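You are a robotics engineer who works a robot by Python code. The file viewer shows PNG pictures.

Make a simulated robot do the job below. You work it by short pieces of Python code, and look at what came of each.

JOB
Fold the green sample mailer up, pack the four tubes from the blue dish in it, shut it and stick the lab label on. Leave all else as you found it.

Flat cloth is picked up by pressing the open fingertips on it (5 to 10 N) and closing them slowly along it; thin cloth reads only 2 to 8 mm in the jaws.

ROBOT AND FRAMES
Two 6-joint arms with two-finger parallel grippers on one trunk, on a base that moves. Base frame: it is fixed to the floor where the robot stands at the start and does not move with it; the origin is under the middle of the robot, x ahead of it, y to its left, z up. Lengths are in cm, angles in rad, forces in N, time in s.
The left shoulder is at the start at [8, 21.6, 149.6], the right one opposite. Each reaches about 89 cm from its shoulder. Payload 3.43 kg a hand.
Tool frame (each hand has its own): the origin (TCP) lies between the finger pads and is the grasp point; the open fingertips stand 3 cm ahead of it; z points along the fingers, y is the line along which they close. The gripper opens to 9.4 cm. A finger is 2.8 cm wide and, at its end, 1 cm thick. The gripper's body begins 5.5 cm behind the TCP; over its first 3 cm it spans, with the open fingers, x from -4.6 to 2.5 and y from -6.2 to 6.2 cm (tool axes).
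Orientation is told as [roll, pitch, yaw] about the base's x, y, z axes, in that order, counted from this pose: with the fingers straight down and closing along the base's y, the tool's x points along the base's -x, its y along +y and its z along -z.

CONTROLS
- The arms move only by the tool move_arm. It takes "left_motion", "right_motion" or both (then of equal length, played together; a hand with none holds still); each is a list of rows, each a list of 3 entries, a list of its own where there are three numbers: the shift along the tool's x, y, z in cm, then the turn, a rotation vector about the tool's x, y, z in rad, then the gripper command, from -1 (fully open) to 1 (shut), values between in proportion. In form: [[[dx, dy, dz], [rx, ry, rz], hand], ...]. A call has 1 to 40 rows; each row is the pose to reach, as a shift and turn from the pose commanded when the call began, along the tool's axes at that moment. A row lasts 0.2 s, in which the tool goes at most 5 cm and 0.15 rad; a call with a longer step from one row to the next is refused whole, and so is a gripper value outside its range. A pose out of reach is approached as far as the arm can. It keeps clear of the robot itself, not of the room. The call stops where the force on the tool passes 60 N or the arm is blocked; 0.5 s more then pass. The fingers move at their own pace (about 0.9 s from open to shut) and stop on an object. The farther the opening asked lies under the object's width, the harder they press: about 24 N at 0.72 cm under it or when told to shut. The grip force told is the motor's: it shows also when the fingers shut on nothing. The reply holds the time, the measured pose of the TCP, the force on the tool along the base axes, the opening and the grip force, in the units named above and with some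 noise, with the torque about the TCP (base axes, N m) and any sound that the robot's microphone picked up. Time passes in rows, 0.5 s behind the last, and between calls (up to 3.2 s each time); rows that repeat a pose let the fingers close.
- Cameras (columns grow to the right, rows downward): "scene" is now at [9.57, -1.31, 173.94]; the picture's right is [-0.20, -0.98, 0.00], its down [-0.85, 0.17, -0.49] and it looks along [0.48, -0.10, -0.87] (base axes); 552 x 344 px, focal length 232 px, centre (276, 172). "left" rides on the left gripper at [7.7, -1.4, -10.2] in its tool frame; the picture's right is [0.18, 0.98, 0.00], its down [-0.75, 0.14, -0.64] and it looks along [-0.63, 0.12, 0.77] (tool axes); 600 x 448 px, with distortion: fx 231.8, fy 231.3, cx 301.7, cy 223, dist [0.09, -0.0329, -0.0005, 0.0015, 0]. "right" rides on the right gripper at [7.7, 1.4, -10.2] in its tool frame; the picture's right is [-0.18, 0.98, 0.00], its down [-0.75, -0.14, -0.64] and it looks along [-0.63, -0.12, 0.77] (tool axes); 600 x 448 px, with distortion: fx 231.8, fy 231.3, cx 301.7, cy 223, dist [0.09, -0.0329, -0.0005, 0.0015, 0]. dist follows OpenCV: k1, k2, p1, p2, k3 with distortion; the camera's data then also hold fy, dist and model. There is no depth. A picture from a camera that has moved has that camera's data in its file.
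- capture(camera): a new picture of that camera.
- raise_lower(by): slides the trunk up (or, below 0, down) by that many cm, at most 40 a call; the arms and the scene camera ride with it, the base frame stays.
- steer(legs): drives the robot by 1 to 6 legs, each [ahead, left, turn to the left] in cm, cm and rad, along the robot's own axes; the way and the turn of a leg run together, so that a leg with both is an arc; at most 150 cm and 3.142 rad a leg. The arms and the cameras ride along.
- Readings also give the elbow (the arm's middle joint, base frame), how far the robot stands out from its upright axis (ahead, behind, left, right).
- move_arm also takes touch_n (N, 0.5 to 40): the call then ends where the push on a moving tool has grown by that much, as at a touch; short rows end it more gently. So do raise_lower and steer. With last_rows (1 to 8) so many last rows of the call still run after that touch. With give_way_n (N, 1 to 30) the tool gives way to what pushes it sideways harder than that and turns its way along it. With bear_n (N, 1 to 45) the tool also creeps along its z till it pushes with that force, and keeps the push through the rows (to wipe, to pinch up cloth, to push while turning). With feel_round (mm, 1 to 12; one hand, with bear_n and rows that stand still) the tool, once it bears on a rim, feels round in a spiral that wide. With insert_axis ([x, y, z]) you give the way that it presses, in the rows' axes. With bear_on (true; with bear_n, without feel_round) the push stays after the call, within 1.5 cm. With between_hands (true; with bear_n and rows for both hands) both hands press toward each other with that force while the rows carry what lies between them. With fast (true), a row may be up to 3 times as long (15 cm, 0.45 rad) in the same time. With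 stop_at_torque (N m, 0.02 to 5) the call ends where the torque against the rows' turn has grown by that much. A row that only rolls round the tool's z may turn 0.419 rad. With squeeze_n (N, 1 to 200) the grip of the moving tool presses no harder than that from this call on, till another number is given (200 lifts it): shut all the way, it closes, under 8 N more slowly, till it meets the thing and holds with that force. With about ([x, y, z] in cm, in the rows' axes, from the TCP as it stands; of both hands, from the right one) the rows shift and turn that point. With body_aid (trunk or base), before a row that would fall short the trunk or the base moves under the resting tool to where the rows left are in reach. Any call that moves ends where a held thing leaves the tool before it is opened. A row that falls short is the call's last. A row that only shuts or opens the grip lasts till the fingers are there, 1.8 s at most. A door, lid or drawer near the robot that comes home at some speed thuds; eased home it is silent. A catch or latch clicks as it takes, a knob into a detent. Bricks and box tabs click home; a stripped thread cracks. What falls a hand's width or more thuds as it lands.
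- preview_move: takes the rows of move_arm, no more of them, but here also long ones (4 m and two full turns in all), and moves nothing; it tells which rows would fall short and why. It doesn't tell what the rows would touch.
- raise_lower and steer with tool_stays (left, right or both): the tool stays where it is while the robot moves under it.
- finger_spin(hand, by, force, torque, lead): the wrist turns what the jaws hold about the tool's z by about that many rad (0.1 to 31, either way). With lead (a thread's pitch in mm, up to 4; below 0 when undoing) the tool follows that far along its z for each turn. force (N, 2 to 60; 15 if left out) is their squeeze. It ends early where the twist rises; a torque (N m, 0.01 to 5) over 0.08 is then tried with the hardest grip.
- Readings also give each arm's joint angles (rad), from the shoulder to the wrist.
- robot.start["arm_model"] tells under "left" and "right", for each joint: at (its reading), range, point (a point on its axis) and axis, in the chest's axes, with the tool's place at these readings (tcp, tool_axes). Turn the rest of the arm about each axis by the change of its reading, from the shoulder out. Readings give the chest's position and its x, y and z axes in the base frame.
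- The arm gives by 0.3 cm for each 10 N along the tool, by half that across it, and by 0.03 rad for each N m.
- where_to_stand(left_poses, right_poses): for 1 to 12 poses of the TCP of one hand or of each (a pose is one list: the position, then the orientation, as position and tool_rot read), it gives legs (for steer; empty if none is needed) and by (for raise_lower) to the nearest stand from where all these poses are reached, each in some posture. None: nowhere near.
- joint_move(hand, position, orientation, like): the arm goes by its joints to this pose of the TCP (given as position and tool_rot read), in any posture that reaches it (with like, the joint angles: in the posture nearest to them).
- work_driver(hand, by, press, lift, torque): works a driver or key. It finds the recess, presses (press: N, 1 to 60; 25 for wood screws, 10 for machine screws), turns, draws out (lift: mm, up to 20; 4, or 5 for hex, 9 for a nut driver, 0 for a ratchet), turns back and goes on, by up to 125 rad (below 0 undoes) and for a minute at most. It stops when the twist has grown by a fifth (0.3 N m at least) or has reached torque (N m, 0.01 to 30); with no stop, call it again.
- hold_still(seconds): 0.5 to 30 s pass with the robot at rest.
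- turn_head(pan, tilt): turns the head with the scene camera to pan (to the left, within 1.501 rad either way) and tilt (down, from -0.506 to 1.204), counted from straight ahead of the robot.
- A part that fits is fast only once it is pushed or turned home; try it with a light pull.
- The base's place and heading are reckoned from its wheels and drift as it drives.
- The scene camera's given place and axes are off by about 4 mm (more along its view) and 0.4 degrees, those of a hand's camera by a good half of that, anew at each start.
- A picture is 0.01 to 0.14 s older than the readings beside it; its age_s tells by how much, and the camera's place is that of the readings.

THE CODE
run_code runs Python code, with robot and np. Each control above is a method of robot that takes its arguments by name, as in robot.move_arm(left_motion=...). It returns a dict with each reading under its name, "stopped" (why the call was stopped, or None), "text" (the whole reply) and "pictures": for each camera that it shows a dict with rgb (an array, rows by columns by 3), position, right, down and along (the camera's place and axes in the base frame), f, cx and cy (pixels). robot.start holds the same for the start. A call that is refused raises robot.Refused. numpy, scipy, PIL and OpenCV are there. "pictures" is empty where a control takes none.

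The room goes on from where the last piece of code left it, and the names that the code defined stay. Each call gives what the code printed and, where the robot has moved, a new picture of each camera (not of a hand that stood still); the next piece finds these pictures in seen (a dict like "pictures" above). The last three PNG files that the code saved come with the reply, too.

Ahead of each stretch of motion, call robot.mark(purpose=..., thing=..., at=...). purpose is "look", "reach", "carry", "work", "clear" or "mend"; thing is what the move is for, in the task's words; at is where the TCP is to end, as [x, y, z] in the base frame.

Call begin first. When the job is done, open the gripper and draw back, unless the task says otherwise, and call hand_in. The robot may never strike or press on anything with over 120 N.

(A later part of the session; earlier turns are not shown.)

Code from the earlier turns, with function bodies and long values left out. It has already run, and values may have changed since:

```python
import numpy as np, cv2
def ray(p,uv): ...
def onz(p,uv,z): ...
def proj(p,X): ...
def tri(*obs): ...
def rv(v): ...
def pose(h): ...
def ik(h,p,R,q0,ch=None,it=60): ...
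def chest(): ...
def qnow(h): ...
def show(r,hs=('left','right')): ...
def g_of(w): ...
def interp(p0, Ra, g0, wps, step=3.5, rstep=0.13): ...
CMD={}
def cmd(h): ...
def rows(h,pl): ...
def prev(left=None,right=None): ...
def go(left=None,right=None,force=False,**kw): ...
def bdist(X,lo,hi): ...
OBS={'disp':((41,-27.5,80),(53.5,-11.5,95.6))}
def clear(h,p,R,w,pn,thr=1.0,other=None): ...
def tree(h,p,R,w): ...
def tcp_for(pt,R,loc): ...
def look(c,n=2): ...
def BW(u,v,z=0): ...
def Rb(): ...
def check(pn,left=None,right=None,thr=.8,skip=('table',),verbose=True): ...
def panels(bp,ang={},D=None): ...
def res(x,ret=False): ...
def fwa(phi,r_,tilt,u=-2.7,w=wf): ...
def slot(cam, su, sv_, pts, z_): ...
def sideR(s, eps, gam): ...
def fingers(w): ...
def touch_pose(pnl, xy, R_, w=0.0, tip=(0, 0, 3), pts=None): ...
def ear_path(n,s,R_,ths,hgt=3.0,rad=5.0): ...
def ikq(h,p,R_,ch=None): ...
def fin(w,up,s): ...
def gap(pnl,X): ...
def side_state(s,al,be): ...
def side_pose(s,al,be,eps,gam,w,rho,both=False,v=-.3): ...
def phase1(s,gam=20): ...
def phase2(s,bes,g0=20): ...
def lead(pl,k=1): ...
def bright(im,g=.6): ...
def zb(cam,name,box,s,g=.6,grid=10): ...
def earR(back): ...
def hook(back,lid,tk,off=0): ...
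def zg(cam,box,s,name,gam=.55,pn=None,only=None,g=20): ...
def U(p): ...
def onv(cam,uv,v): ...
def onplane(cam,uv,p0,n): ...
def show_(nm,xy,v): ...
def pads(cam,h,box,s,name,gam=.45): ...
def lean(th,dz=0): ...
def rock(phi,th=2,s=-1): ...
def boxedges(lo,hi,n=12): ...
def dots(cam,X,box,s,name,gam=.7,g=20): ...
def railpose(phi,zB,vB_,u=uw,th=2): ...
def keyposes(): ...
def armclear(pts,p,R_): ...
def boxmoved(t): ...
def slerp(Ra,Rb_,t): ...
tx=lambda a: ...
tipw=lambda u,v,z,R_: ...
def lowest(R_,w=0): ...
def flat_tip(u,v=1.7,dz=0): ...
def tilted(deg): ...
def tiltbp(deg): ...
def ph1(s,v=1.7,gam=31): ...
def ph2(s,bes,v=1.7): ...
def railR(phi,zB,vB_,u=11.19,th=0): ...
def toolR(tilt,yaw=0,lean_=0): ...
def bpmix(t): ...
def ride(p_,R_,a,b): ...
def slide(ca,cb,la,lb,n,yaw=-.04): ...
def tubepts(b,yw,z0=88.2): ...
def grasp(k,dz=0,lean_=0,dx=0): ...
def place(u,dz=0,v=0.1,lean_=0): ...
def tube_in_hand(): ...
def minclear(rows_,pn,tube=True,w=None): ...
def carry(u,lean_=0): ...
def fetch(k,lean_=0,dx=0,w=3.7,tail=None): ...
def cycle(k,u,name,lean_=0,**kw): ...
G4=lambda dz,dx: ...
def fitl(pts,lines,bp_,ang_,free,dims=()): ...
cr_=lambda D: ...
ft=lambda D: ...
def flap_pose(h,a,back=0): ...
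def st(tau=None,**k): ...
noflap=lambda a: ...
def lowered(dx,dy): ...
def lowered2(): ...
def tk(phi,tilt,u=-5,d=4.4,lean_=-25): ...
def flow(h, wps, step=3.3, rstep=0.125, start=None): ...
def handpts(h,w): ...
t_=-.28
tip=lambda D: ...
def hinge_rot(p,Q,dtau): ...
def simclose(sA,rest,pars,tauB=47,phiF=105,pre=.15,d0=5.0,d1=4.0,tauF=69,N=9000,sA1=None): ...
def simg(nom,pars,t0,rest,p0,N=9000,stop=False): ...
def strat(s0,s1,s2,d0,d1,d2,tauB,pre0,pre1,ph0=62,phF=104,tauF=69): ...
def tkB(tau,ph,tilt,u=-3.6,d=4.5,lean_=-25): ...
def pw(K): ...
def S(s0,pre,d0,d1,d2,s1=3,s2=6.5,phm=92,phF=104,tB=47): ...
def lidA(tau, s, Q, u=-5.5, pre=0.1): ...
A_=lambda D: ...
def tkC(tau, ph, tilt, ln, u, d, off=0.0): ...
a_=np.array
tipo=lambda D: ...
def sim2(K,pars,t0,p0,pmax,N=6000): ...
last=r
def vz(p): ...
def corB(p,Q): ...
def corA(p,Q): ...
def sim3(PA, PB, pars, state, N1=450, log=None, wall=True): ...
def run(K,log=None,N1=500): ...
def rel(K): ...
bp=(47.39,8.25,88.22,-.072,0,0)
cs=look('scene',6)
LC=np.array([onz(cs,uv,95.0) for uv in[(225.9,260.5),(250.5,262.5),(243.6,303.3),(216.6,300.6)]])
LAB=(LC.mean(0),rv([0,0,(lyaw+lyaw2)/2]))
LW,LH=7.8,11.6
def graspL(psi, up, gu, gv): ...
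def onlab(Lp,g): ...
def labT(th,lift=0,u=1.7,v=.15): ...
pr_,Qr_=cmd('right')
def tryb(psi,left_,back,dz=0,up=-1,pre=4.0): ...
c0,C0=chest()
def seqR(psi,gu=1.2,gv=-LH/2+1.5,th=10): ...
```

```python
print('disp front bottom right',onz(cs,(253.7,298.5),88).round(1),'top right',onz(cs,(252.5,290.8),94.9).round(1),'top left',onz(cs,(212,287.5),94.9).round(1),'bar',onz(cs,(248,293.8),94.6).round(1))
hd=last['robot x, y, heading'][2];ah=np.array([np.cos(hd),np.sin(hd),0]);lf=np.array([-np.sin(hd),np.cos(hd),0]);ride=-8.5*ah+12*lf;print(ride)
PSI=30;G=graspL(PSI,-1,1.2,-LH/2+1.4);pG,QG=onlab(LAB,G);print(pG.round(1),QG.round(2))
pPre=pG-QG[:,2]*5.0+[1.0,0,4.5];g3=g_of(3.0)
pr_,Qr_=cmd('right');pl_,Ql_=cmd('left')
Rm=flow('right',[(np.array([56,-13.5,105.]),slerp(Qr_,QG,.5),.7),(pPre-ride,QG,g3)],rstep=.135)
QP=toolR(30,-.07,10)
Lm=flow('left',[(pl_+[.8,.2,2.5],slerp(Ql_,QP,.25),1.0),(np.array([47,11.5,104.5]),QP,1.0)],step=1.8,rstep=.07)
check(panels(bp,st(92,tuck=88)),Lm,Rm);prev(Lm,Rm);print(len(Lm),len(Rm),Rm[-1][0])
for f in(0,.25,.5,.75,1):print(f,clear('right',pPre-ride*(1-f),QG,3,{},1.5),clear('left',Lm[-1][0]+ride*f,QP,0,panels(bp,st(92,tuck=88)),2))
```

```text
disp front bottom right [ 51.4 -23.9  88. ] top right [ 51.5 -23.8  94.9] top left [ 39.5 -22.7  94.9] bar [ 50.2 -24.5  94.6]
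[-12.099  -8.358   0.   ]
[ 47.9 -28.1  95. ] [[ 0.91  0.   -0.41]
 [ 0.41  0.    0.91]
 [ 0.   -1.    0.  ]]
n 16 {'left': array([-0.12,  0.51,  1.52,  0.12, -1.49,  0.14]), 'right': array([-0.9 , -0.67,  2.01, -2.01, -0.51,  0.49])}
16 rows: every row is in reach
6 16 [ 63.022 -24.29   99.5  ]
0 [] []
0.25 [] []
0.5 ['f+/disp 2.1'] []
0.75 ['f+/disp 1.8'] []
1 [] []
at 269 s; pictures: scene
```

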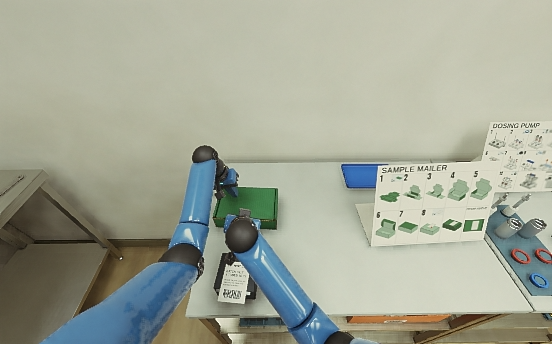

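```python
pPre=pPre+[0,0,.6]
Rm=flow('right',[(np.array([56,-13.5,105.]),slerp(Qr_,QG,.5),.7),(pPre-ride,QG,g3)],rstep=.135)
robot.mark(purpose='reach',thing='lab label',at=pPre.round(1).tolist())
r=go(Lm,Rm)
r=robot.steer(legs=[[-8.5,12,0]]);last=r;CMD.clear();show(r)
cs=look('scene',3);cl=look('left');cr=look('right',3)
dots(cr,LC,(0,0,600,448),2,'r.png');dots(cs,LC,(200,130,380,320),5,'s.png')
```

```text
t 272.5 stopped None base [57.89, -57.09, 1.557] chest [57.73, -57.24, 141.13]
left [46.89, 11.44, 104.4] [-0.206, -0.514, 1.604] F [0.2, -0.1, -0.4] T [0.02, -0.01, 0.01] w 0.0 g 18.9 q [-0.12, 0.503, 0.0, 1.529, 0.119, -1.492, 0.14]
right [62.94, -24.33, 99.89] [-1.572, 0.001, -2.723] F [0.5, 0.2, 0.4] T [-0.03, 0.0, 0.0] w 3.02 g 0.0 q [-0.915, -0.679, 0.0, 2.03, -1.965, -0.525, 0.447]
>> left joints allow a turn about the tool's z of: [3.142, -2.793]
>> right joints allow a turn about the tool's z of: [2.443, -3.316]
t 274.6 stopped None base [45.21, -65.2, 1.559] chest [45.49, -65.34, 141.05]
left [34.76, 3.21, 104.51] [-0.206, -0.517, 1.605] F [-0.4, 0.4, 0.3] T [0.01, 0.0, 0.01] w 0.0 g 19.1 q [-0.12, 0.504, 0.0, 1.529, 0.119, -1.492, 0.14]
right [50.86, -32.69, 100.0] [-1.574, 0.002, -2.724] F [-0.1, -0.3, -0.1] T [0.0, -0.01, 0.0] w 3.02 g 0.1 q [-0.92, -0.679, 0.0, 2.032, -1.96, -0.531, 0.442]
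at 275 s; pictures: scene, right, left, r.png, s.png
```

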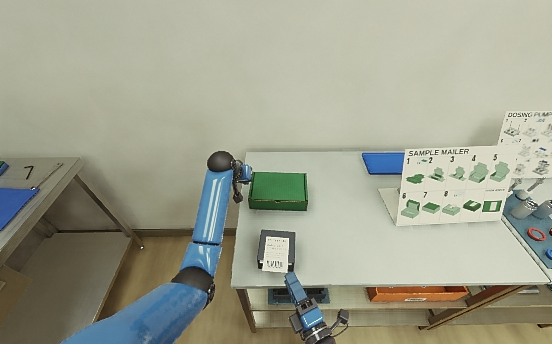

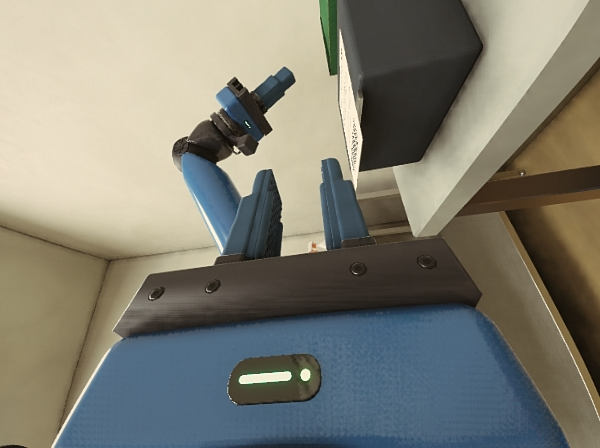

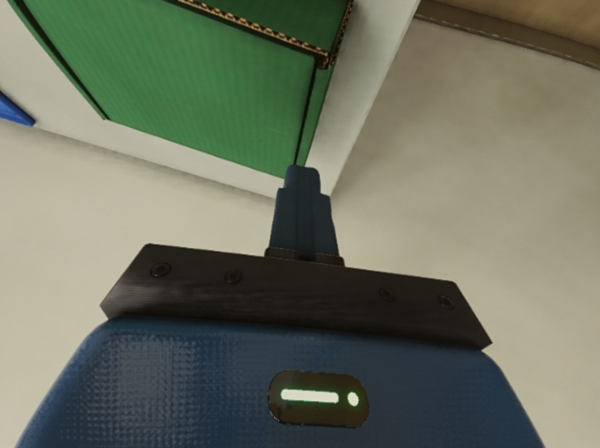

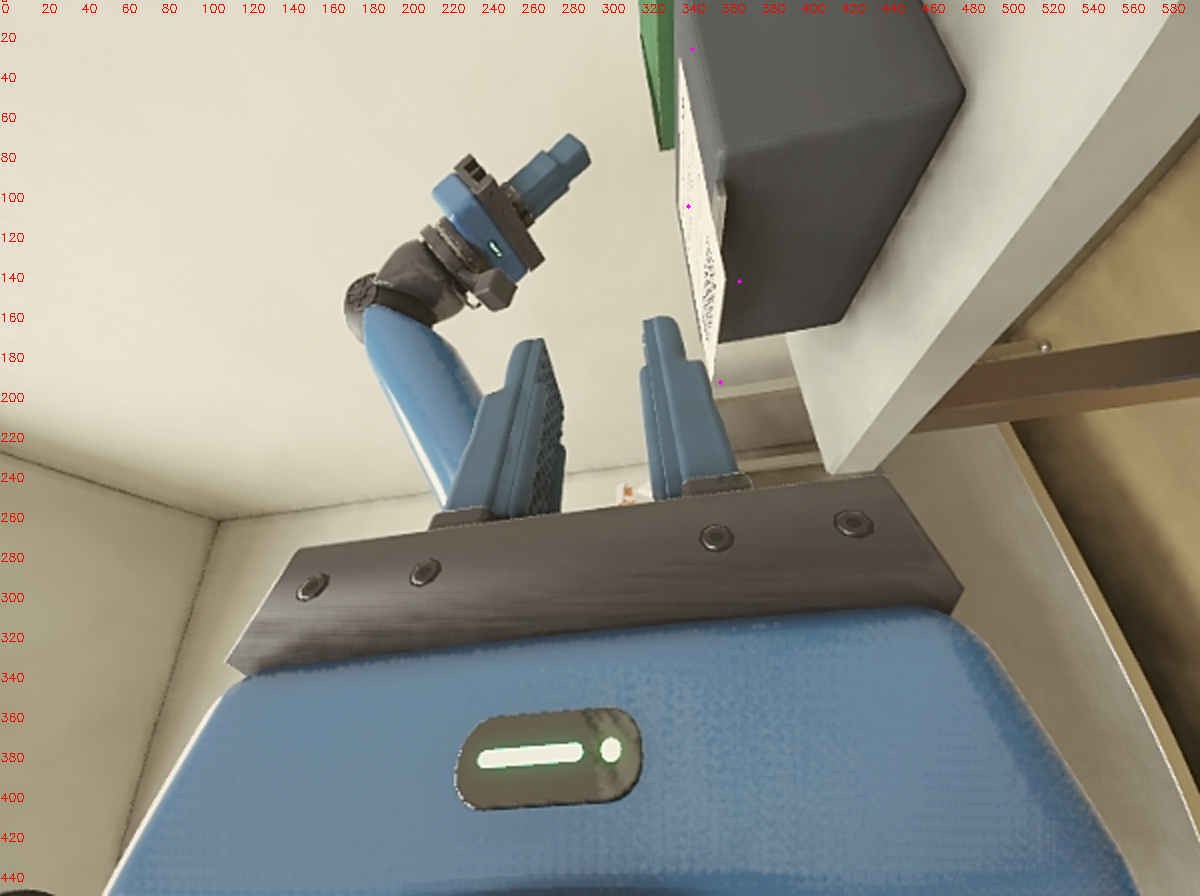

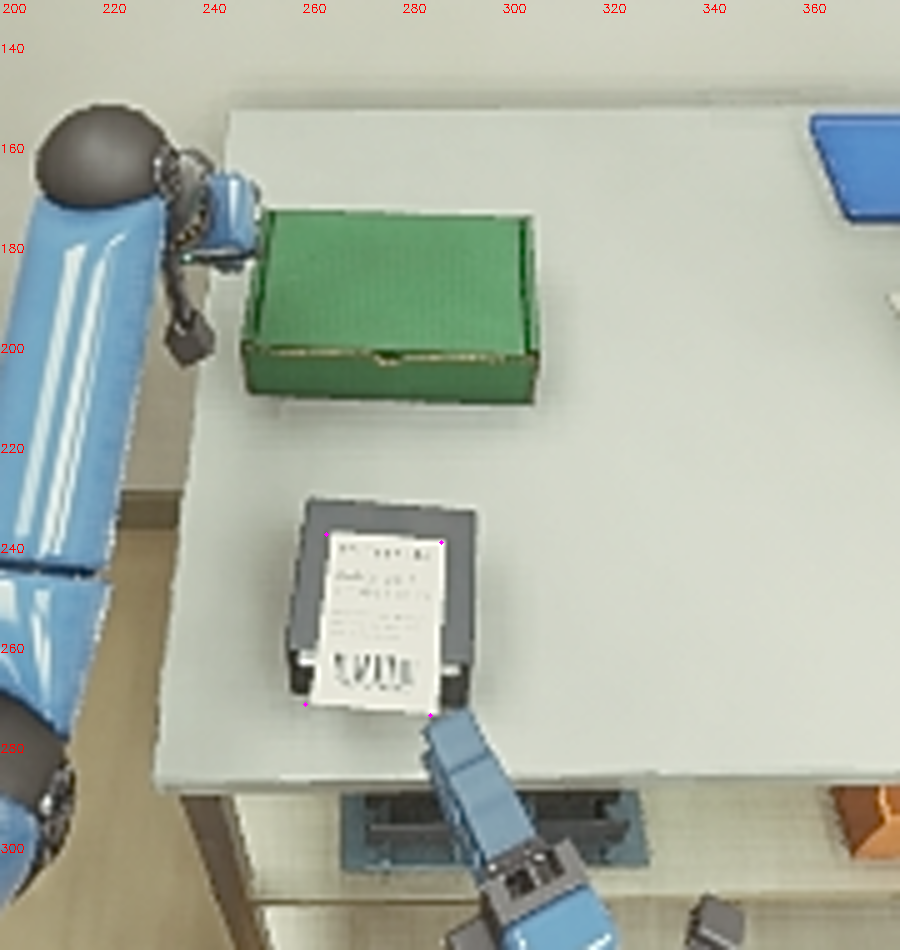

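```python
zg(cr,(315,15,385,205),6,'r.png',g=10,gam=.8);zg(cs,(250,225,300,280),16,'s.png',g=10,gam=1);zg(cs,(240,165,312,218),14,'s2.png',g=10,gam=.8)
```

```text
at 275 s; pictures: r.png, s.png, s2.png
```

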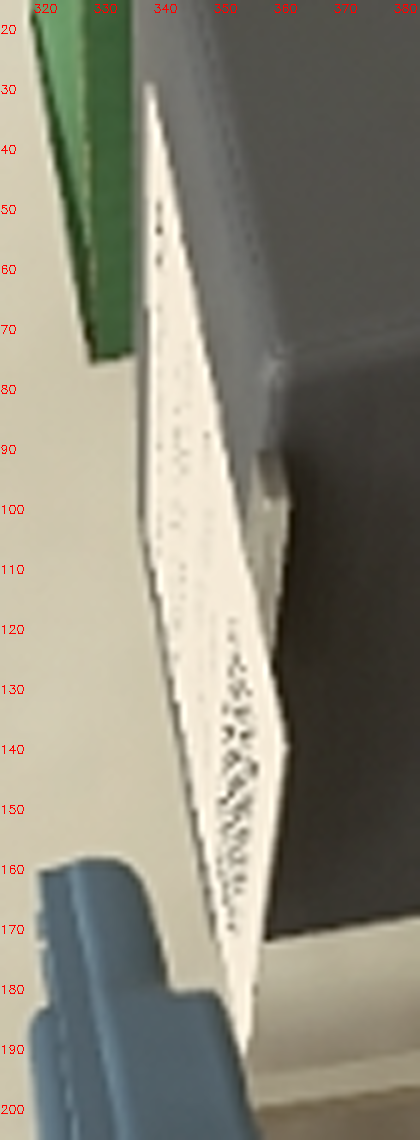

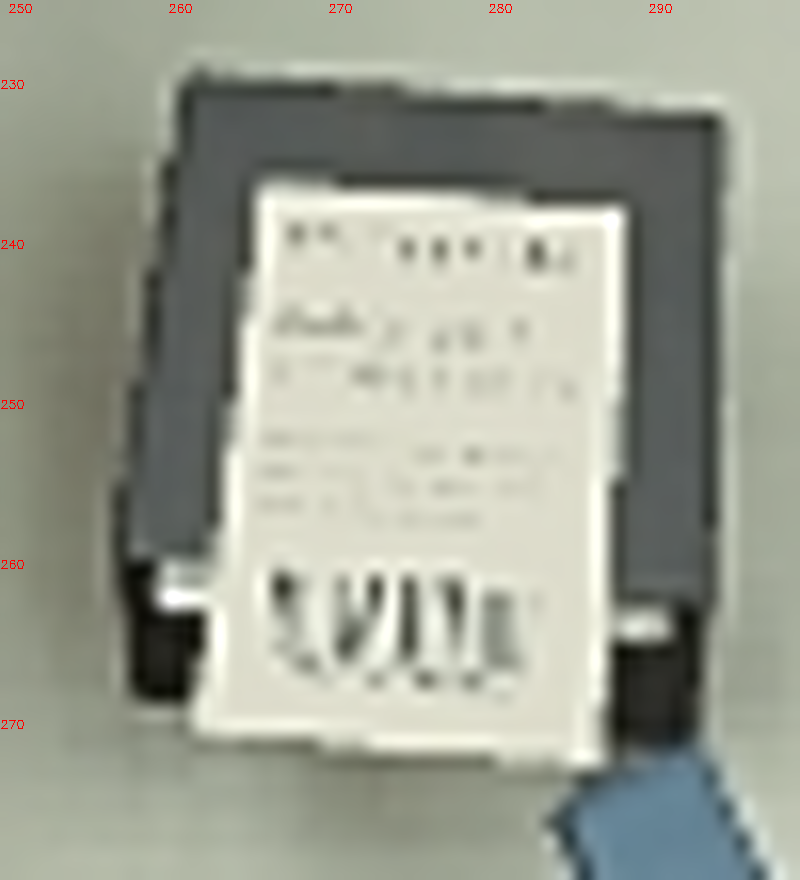

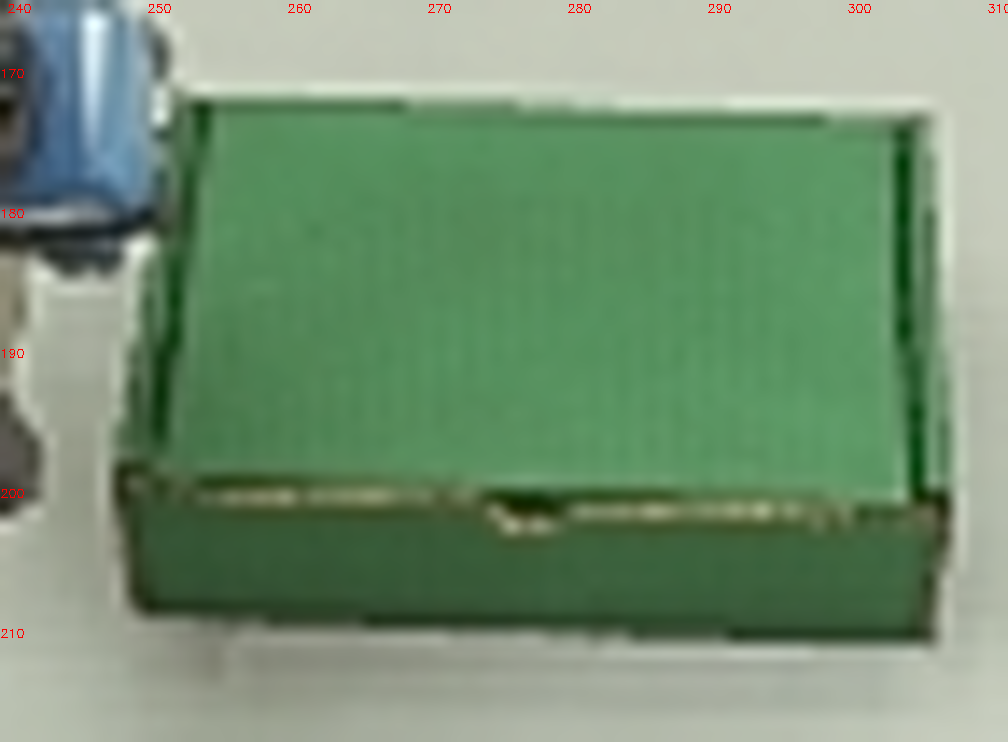

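```python
S_=lambda x,y:(250+x/16-.5,225+y/16-.5);R__=lambda x,y:(315+x/6-.5,15+y/6-.5)
T_=[tri((cs,S_(257,181)),(cr,R__(145,530))),tri((cs,S_(628,204)),(cr,R__(148,80))),tri((cs,S_(606,772)),(cr,R__(291,745))),tri((cs,S_(188,737)),(cr,R__(245,1065)))]
for t in T_:print(t)
LC=np.array([t[0] for t in T_]);print([np.linalg.norm(LC[i]-LC[(i+1)%4]).round(2) for i in range(4)])
print('bar',tri((cs,S_(670,640)),(cr,R__(290,500))),'disp corner',tri((cs,S_(708,603)),(cr,R__(275,360))))
S2p=lambda x,y:a_((240+x/14-.5,165+y/14-.5))
pts=[(cs,'front',lambda D:(A_(D),D['Hf'],t_),S2p(122,488)),(cs,'front',lambda D:(-A_(D),D['Hf'],t_),S2p(940,528)),(cs,'front',lambda D:(A_(D),0,t_),S2p(140,614)),(cs,'front',lambda D:(-A_(D),0,t_),S2p(930,646)),
     (cs,'back',lambda D:(A_(D),D['Hb'],t_),S2p(922,117)),(cs,'back',lambda D:(-A_(D),D['Hb'],t_),S2p(180,98))]
ang=st(92,tuck=88);b1,a1,D1=fitl(pts,[],bp,ang,['x','y','yaw']);print(bp)
zg(cl,(0,0,420,220),3,'l.png',pn=panels(b1,ang),only=['lid','front','sL','sR'])
```

```text
(array([ 42.84, -14.85,  95.61]), [0.02, 0.02])
(array([ 50.57, -15.63,  95.62]), [0.17, 0.17])
(array([ 49.65, -27.24,  95.48]), [0.01, 0.01])
(array([ 41.7 , -26.43,  95.49]), [0.02, 0.02])
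[np.float64(7.77), np.float64(11.65), np.float64(7.99), np.float64(11.64)]
bar (array([ 50.93, -24.76,  95.24]), [0.15, 0.15]) disp corner (array([ 51.82, -23.96,  95.28]), [0.01, 0.01])
fit [47.737  8.544 88.22  -0.065  0.     0.   ] {} {} res [ 0.2  0.2 -0.2 -0.4  0.5  0.5 -1.1  0.4 -0.4 -0.   0.7 -0.4]
(47.39, 8.25, 88.22, -0.072, 0, 0)
at 275 s; pictures: l.png
```

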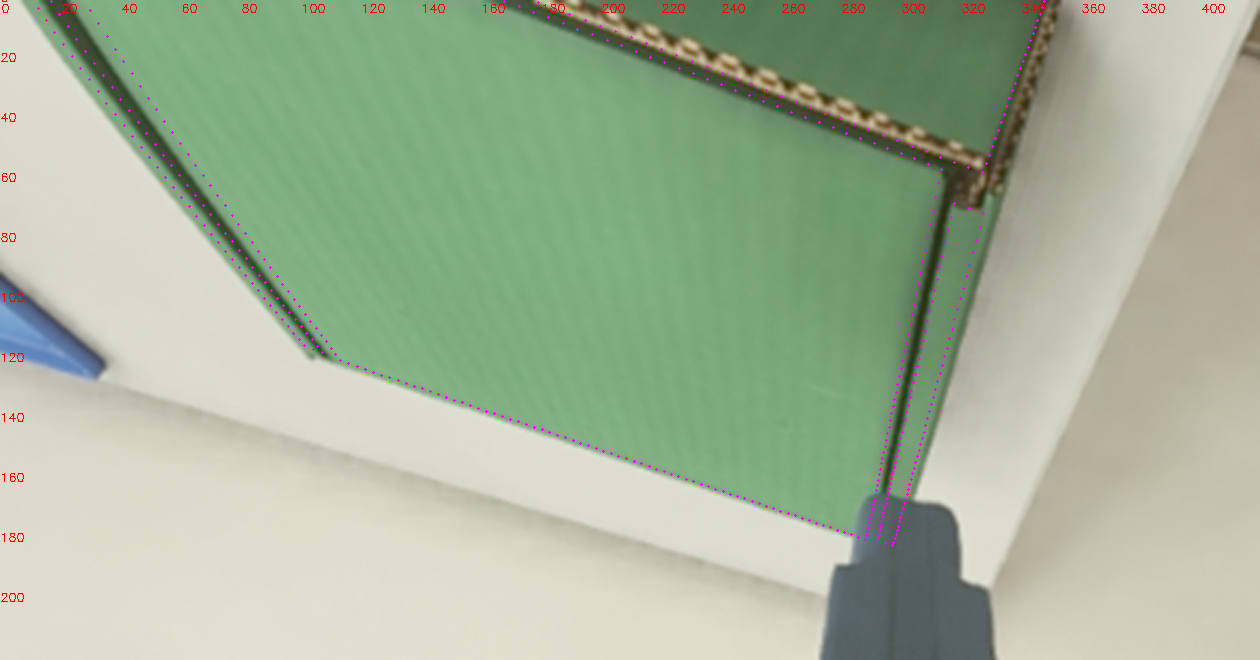

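```python
bp=b1
lyaw=np.mean([np.arctan2(*(((LC[1]-LC[0])+(LC[2]-LC[3]))[[1,0]])),np.arctan2(*(((LC[0]-LC[3])+(LC[1]-LC[2]))[[1,0]]))-np.pi/2])
cen=LC.mean(0);cen[2]=95.5;LAB=(cen,rv([0,0,lyaw]));LW,LH=7.85,11.65;print(cen,lyaw)
G=graspL(PSI,-1,.9,-LH/2+1.25);pG,QG=onlab(LAB,G)
pm,Qm=pose('right');print('midplane px',proj(cr,np.array([[1.3,0,3],[1.4,0,-3]])@Qm.T+pm).round(1),'pads',proj(cr,np.array([[1.3,1.5,3],[1.3,-1.5,3]])@Qm.T+pm).round(1))
Ra=flow('right',[(pG-QG[:,2]*4.2+[.3,0,1.6],QG,g3),(pG-QG[:,2]*2.6,QG,g3),(pG-QG[:,2]*.7,QG,g3),(pG,QG,g3)],step=1.7)
for p,Q,g in Ra:print(((p+3*Q[:,2]-cen)@LAB[1]).round(1),end=' ')
robot.mark(purpose='reach',thing='lab label',at=pG.round(1).tolist())
r=go(right=Ra)
cs=look('scene',3);cr=look('right',3)
zg(cr,(220,20,400,260),5,'r.png',g=10,gam=.8);zg(cs,(250,225,310,295),14,'s.png',g=10,gam=1)
```

```text
[ 46.19  -21.038  95.5  ] -0.09482823221713628
midplane px [[296.2 164.5]
 [293.5 227.2]] pads [[320.2 160.4]
 [272.8 168.5]]
[ 3.8 -8.4  2.9] [ 3.2 -8.1  1.5] [ 2.5 -7.3  0.2] [ 1.7 -6.   0. ] [ 0.9 -4.6  0. ] t 276.0 stopped None base [45.23, -65.18, 1.558] chest [45.63, -65.25, 141.03]
right [47.84, -28.34, 95.53] [-1.573, 0.001, -2.716] F [0.3, -0.5, 0.5] T [-0.01, 0.01, -0.01] w 3.02 g 0.1 q [-0.812, -0.504, 0.0, 1.805, -2.175, -0.456, 0.653]
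>> right joints allow a turn about the tool's z of: [2.269, -3.665]
at 276 s; pictures: scene, right, r.png, s.png
```

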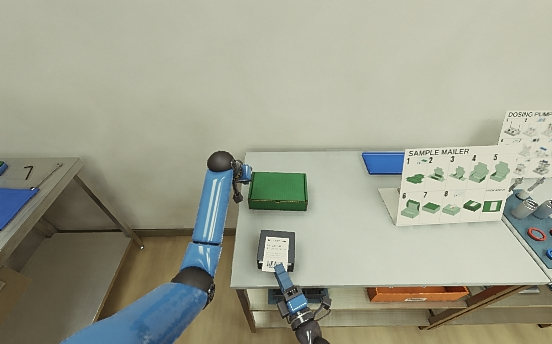

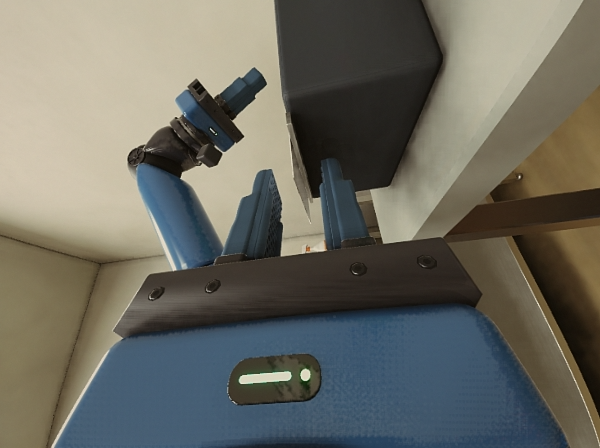

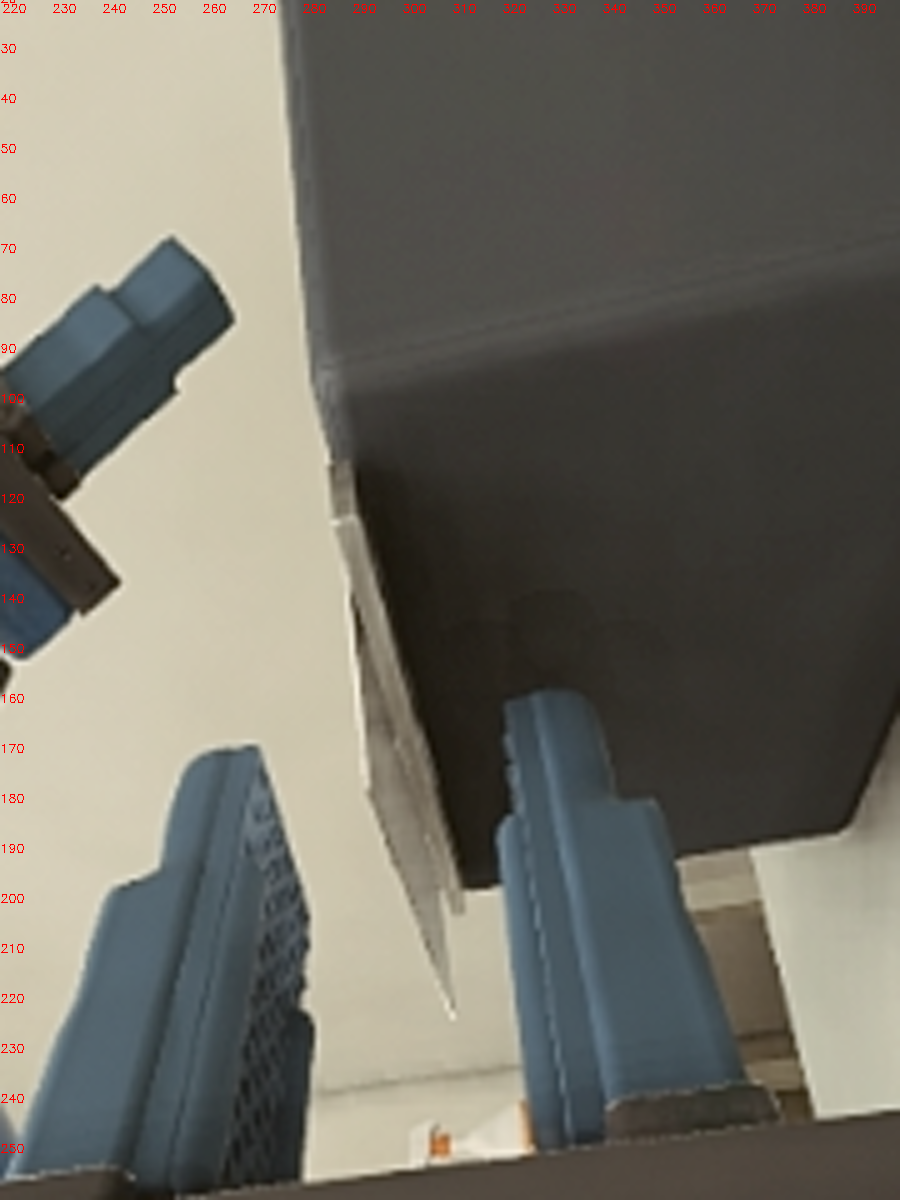

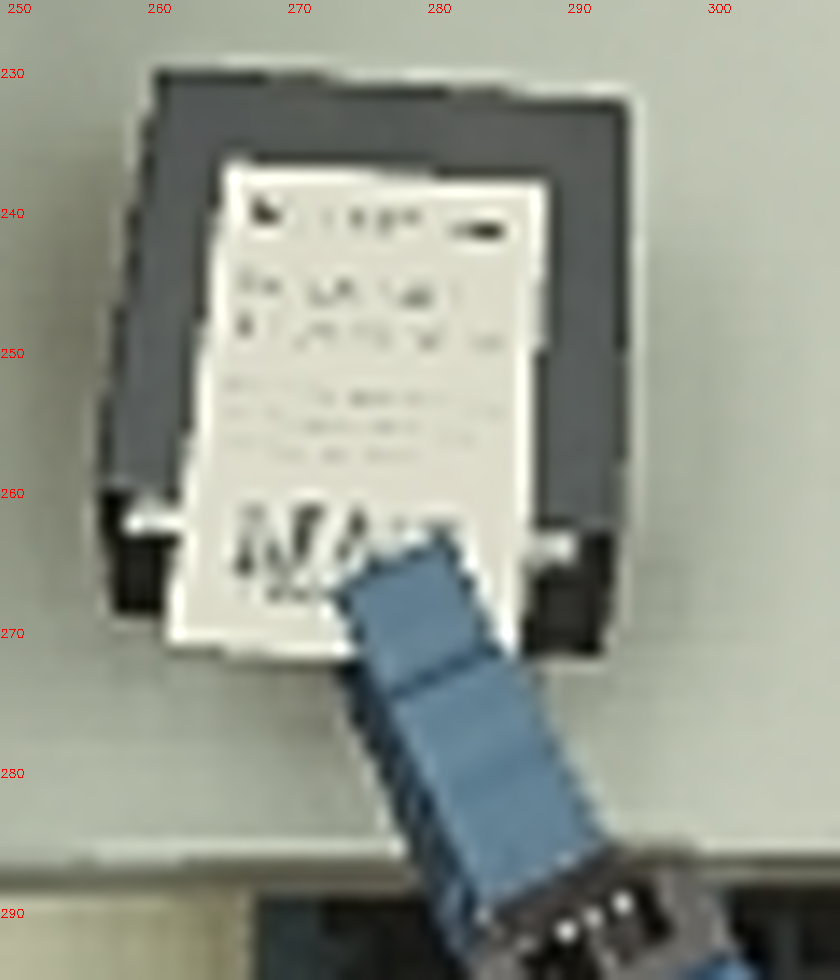

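```python
zs=[]
for i,uv in((2,(293.2,177.8)),(3,(310.5,223.7))):
    o,d=ray(cr,a_(uv));t=((LC[i,:2]-o[:2])@d[:2])/(d[:2]@d[:2]);X=o+t*d;print(X.round(2),LC[i]);zs.append(X[2])
pm,Qm=pose('right');print(pm,(pm+3*Qm[:,2]))
dz=float(np.clip(np.mean(zs)-(pm+2.3*Qm[:,2])[2],-.4,.4));print('dz',dz)
pG2=cmd('right')[0]+[0,0,dz]
robot.mark(purpose='reach',thing='lab label',at=pG2.round(1).tolist())
r=go(right=[(pG2,QG,1.0)]*4)
cs=look('scene',3);cr=look('right',3)
zg(cr,(220,20,400,260),5,'r.png',g=10,gam=.8);zg(cs,(250,225,310,295),14,'s.png',g=10,gam=1)
```

```text
[ 49.69 -27.18  95.48] [ 49.65 -27.24  95.48]
[ 41.81 -26.21  95.51] [ 41.7  -26.43  95.49]
[ 47.84 -28.34  95.53] [ 46.601 -25.608  95.537]
dz -0.03712781465169712
t 276.9 stopped None base [45.23, -65.18, 1.558] chest [45.54, -65.3, 141.02]
right [47.95, -28.26, 95.6] [-1.57, -0.003, -2.708] F [-0.6, -1.4, 1.6] T [0.06, -0.02, 0.01] w 0.01 g 22.6 q [-0.805, -0.506, 0.0, 1.808, -2.185, -0.442, 0.665]
>> right joints allow a turn about the tool's z of: [2.269, -3.665]
at 277 s; pictures: scene, right, r.png, s.png
```

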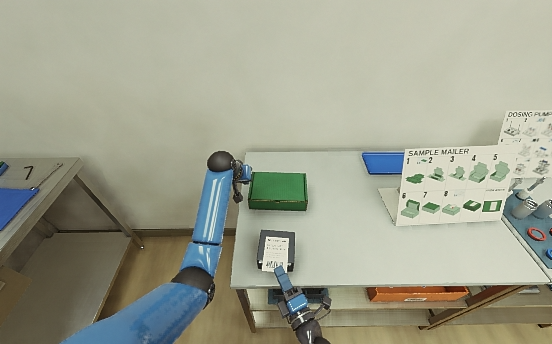

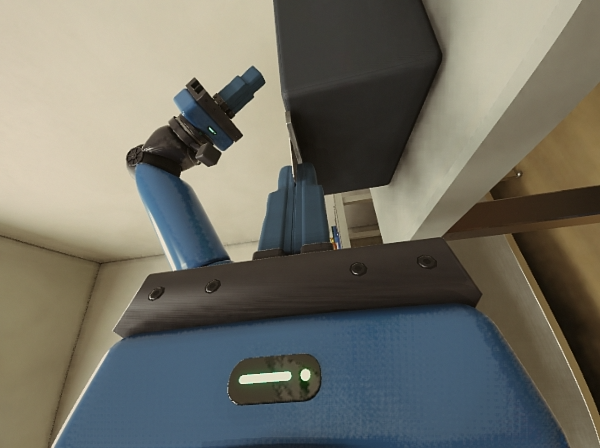

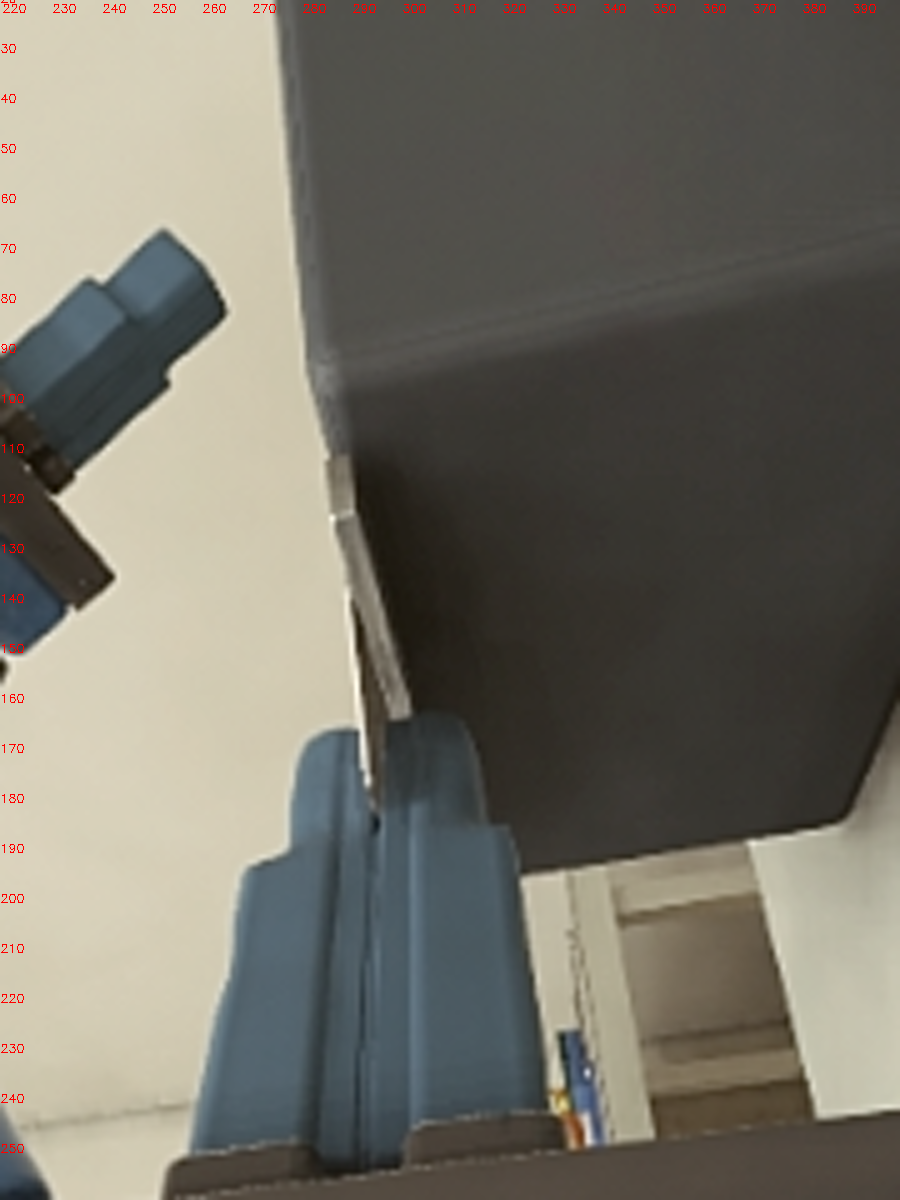

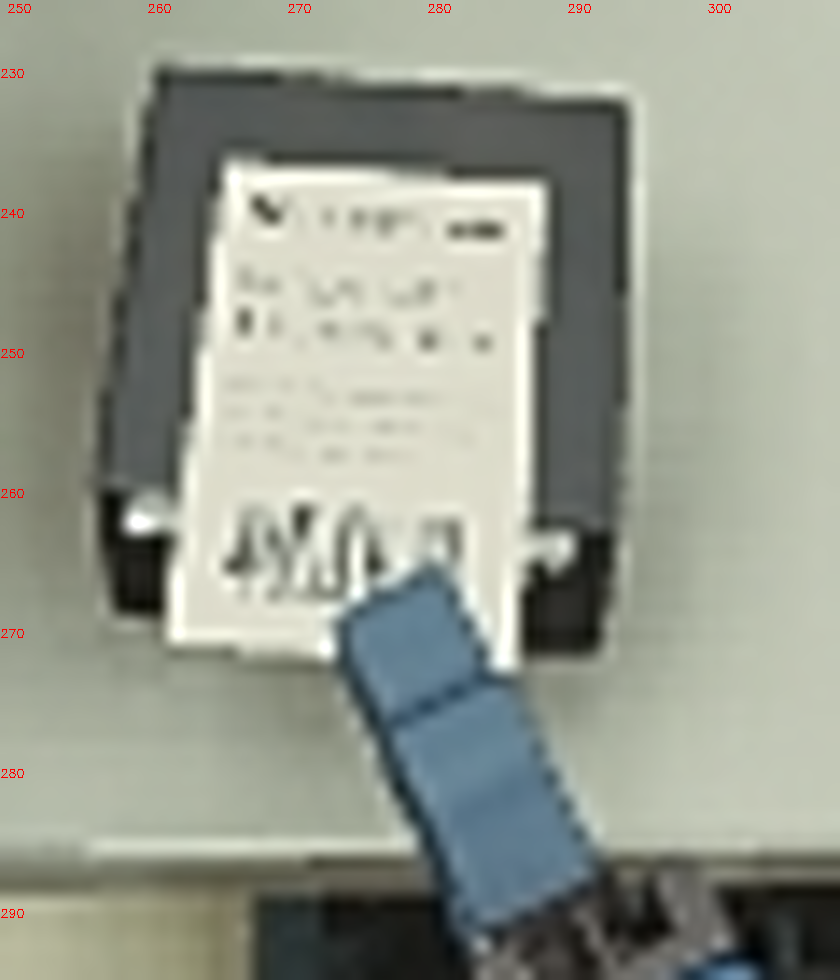

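```python
pm,Qm=pose('right');pc,Qc=cmd('right')
G=(LAB[1].T@(pc-LAB[0]),LAB[1].T@Qc)
def peel(th,up,fw):
    Rl=LAB[1]@rv([-np.radians(th),0,0]);far=LAB[0]+LAB[1]@[0,LH/2-fw,up];return far-Rl[:,1]*LH/2,Rl
Ra=[(*onlab(peel(*k),G),1.0) for k in[(1.5,.1,.05),(3.5,.3,.15),(6,.7,.3),(8,1.4,.5),(9,2.3,.6),(10,3.2,.6)]]
robot.mark(purpose='carry',thing='lab label',at=Ra[-1][0].round(1).tolist())
r=go(right=Ra,touch_n=12)
cs=look('scene',3);cr=look('right',3)
zg(cr,(200,0,420,260),4,'r.png',g=10,gam=.8);zg(cs,(250,215,310,295),12,'s.png',g=10,gam=1)
```

```text
t 279.5 stopped None base [45.23, -65.18, 1.558] chest [45.53, -65.27, 141.02]
right [47.81, -28.68, 100.8] [-1.416, -0.085, -2.717] F [-0.1, 0.4, 0.2] T [-0.01, 0.02, -0.01] w 0.01 g 23.0 q [-0.81, -0.569, 0.0, 2.112, -1.222, -0.377, -0.229]
>> right joints allow a turn about the tool's z of: [3.142, -2.793]
at 279 s; pictures: scene, right, r.png, s.png
```

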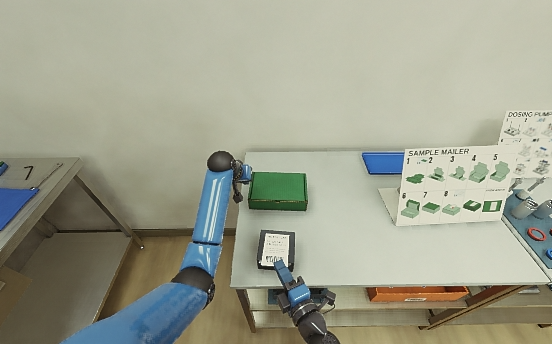

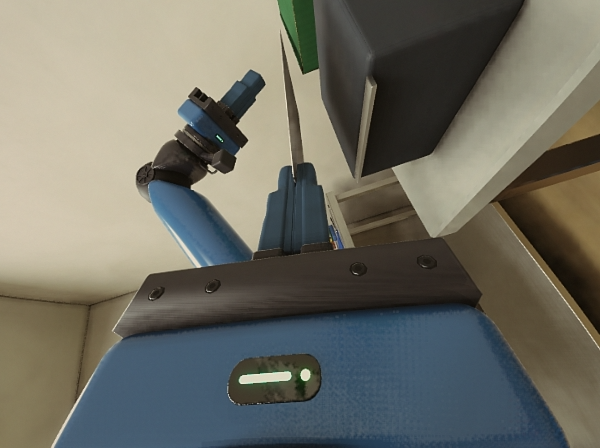

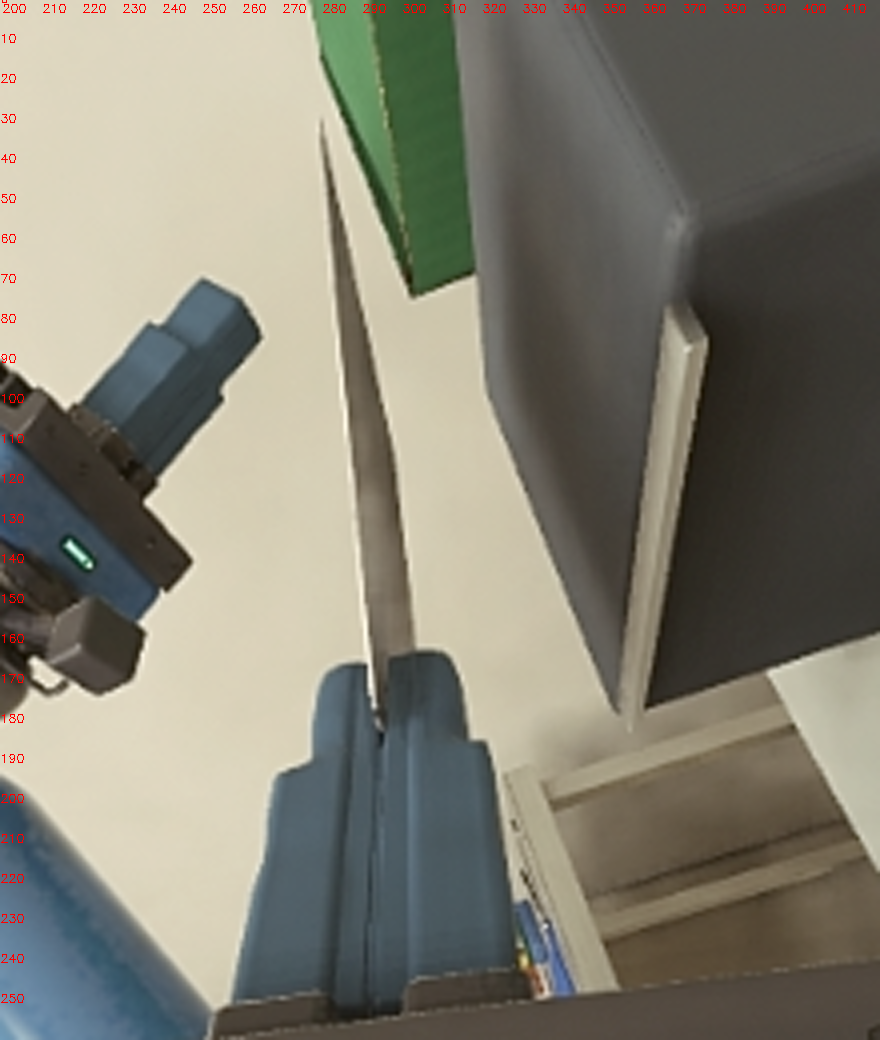

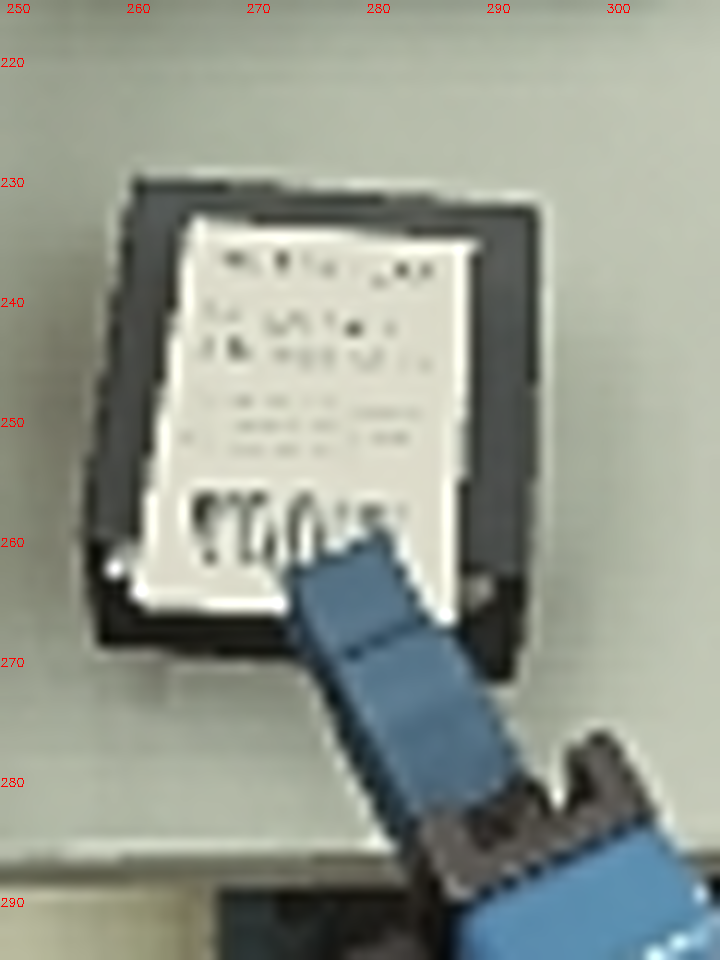

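```python
pm,Qm=pose('right');Rl=Qm@G[1].T;cl_=pm-Rl@G[0];LCl=np.array([[-LW/2,LH/2,0],[LW/2,LH/2,0],[LW/2,-LH/2,0],[-LW/2,-LH/2,0]])
print('pred',(LCl@Rl.T+cl_).round(2))
S_=lambda x,y:(250+x/12-.5,215+y/12-.5);R__=lambda x,y:(200+x/4-.5,y/4-.5)
print(tri((cs,S_(190,214)),(cr,R__(391,445))),tri((cs,S_(477,240)),(cr,R__(321,115))))
print(proj(cr,LCl@Rl.T+cl_).round(1),proj(cs,LCl@Rl.T+cl_).round(1),S_(190,214),S_(477,240),S_(128,604),R__(391,445),R__(321,115))
def labT(th,lift=0,u=1.7,v=.1):
    Rl=Rb()@rv([-np.radians(th),0,0]);far=BW(u,v+LH/2,7.05+lift);return far-Rl[:,1]*LH/2,Rl
def padpose(pt,Q,w):
    X=fingers(w)@Q.T;m=X[:,2]<X[:,2].min()+.02;return np.array(pt)-X[m].mean(0)
pP,QP_=onlab(labT(8.5),G);pnS=panels(bp,ang);T_=tree('right',pP,QP_,0)
print('right at place',pP.round(1),clear('right',pP,QP_,0,pnS,1.0))
for tl,yw in((25,-.3),(30,-.3),(30,-.5),(35,-.4),(30,-.7)):
    Q=toolR(tl,yw,0);p=padpose(BW(1.7,4.2,7.3),Q,3.2);H=handpts('left',3.2);q,e,_=ik('left',p,Q,qnow('left'))
    print(tl,yw,{k:round(float(T_.query(X@Q.T+p)[0].min()),1) for k,X in H.items()},q.round(2),round(e,1))
```

```text
pred [[ 42.71 -15.49  98.43]
 [ 50.52 -16.25  98.48]
 [ 49.41 -27.67 100.5 ]
 [ 41.59 -26.91 100.45]]
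(array([ 42.99, -15.14,  98.55]), [0.02, 0.02]) (array([ 50.61, -16.28,  98.65]), [0.27, 0.27])
[[299.6 115. ]
 [280.   24. ]
 [294.8 178.3]
 [312.2 224.7]] [[264.4 233.5]
 [288.3 235.1]
 [286.8 267.8]
 [259.6 265.7]] (265.3333333333333, 232.33333333333334) (289.25, 234.5) (260.1666666666667, 264.8333333333333) (297.25, 110.75) (279.75, 28.25)
right at place [51.4  1.5 97.3] ['f+/front 0.9', 'body/disp 0.6']
25 -0.3 {'f+': 7.5, 'f-': 5.3, 'body': 5.5, 'cam': 4.1} [-0.34  1.07  0.33 -0.03 -0.96  0.07] 1.4
30 -0.3 {'f+': 7.1, 'f-': 4.9, 'body': 4.9, 'cam': 3.6} [-0.35  1.03  0.38 -0.04 -0.88  0.08] 0.0
30 -0.5 {'f+': 7.7, 'f-': 4.5, 'body': 4.6, 'cam': 5.2} [-0.31  1.05  0.34  0.11 -0.87 -0.22] 0.0
35 -0.4 {'f+': 7.0, 'f-': 4.2, 'body': 4.1, 'cam': 4.0} [-0.33  0.88  0.64  0.04 -0.91 -0.07] 0.0
30 -0.7 {'f+': 8.3, 'f-': 4.4, 'body': 4.6, 'cam': 6.9} [-0.28  1.1   0.22  0.26 -0.84 -0.53] 0.4
at 279 s; pictures: none, as the robot has not moved
```

```python
OBS['disp']=((39.6,-24.9,80),(53.0,-12.5,95.5))
pc,Qc=cmd('right');pH,QH=onlab(labT(10,1.3),G);Q14=onlab(labT(14),G)[1]
Ra=flow('right',[(np.array([49.2,-23,103.3]),Q14,1.0),(np.array([51,-10,103.6]),Q14,1.0),(np.array([51.5,-2,102.2]),slerp(Q14,QH,.4),1.0),(pH+[0,-.2,1.2],QH,1.0),(pH,QH,1.0)],step=3.0)
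QP=toolR(37,-.45,0);wP=3.2;gP=g_of(wP);pPr=padpose(BW(1.7,4.3,7.3),QP,wP)
pl_,Ql_=cmd('left');La=flow('left',[(np.array([42,7.5,104]),slerp(Ql_,QP,.6),gP),(pPr+[0,0,4.2],QP,gP)],step=1.45,rstep=.05)
La=[(pl_,Ql_,1.0)]*max(0,len(Ra)-len(La))+La
check(pnS,La,Ra);prev(La,Ra)
q=qnow('right');o=[]
for p,Q,g in Ra:q,e,_=ik('right',p,Q,q);o.append(q[3:5].round(2))
print(np.array(o).T)
```

```text
n 12 {'left': array([-0.32,  0.83,  0.85,  0.08, -1.04, -0.14]), 'right': array([-0.17,  0.17,  1.39,  1.13, -0.34, -2.64])}
12 rows: every row is in reach
[[-0.64 -0.07  0.18  0.33  0.43  0.5   0.56  0.63  0.72  0.88  1.13]
 [-0.29 -0.34 -0.38 -0.42 -0.46 -0.48 -0.49 -0.48 -0.46 -0.4  -0.34]]
at 279 s; pictures: scene
```

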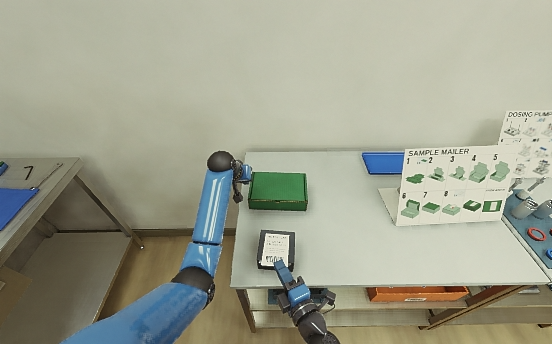

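```python
ext=[(*onlab(labT(9.2,.6),G),1.0),(pP,QP_,1.0),(pP+[0,0,.4],QP_,.8),(pP+[0,0,.6]-2*QP_[:,2],QP_,.8),(pP+[0,0,1]-4*QP_[:,2],QP_,.8),(pP+[2,0,3]-5*QP_[:,2],QP_,.8)]
for p,Q,g in ext:q,e,_=ik('right',p,Q,q);print(q.round(2),round(e,2))
prev(La,Ra+ext)
robot.mark(purpose='carry',thing='lab label',at=pH.round(1).tolist())
r=go(La,Ra)
cs=look('scene',3);cr=look('right',2);cl=look('left',2)
pm,Qm=pose('right');Rl=Qm@G[1].T;cl_=pm-Rl@G[0];LCw=LCl@Rl.T+cl_
print([U(x).round(1) for x in LCw])
zg(cr,(180,0,420,260),4,'r.png',g=10,gam=.8);dots(cs,LCw,(235,150,330,235),11,'s.png');zg(cl,(100,0,500,260),3,'l.png',gam=.8,pn=pnS,only=['lid'])
```

```text
[-0.17  0.18  1.35  1.26 -0.32 -2.78] 0.0
[-0.17  0.18  1.31  1.39 -0.31 -2.92] 0.0
[-0.17  0.18  1.33  1.35 -0.31 -2.87] 0.01
[-0.16  0.12  1.42  1.27 -0.34 -2.79] 0.0
[-0.14  0.06  1.51  1.2  -0.36 -2.72] 0.0
[-0.08  0.03  1.62  1.11 -0.45 -2.61] 0.01
17 rows: every row is in reach
t 283.1 stopped None base [45.23, -65.18, 1.558] chest [45.55, -65.25, 141.02]
left [49.49, 12.04, 103.1] [0.001, -0.641, 1.125] F [0.6, -0.6, 0.4] T [0.0, 0.0, 0.01] w 3.19 g 0.0 q [-0.318, 0.836, 0.0, 0.848, 0.079, -1.047, -0.131]
right [51.36, 1.49, 98.91] [-1.416, -0.092, -2.686] F [0.5, -0.6, 1.0] T [-0.02, 0.01, -0.01] w 0.01 g 23.0 q [-0.178, 0.175, 0.0, 1.391, 1.115, -0.34, -2.616]
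>> left joints allow a turn about the tool's z of: [2.793, -3.142]
>> right joints allow a turn about the tool's z of: [5.585, -0.349]
[array([-2.3,  5.8,  8.3]), array([5.6, 5.8, 8.3]), array([ 5.6, -5.6, 10.4]), array([-2.3, -5.6, 10.4])]
at 283 s; pictures: scene, right, left, r.png, s.png, l.png
```

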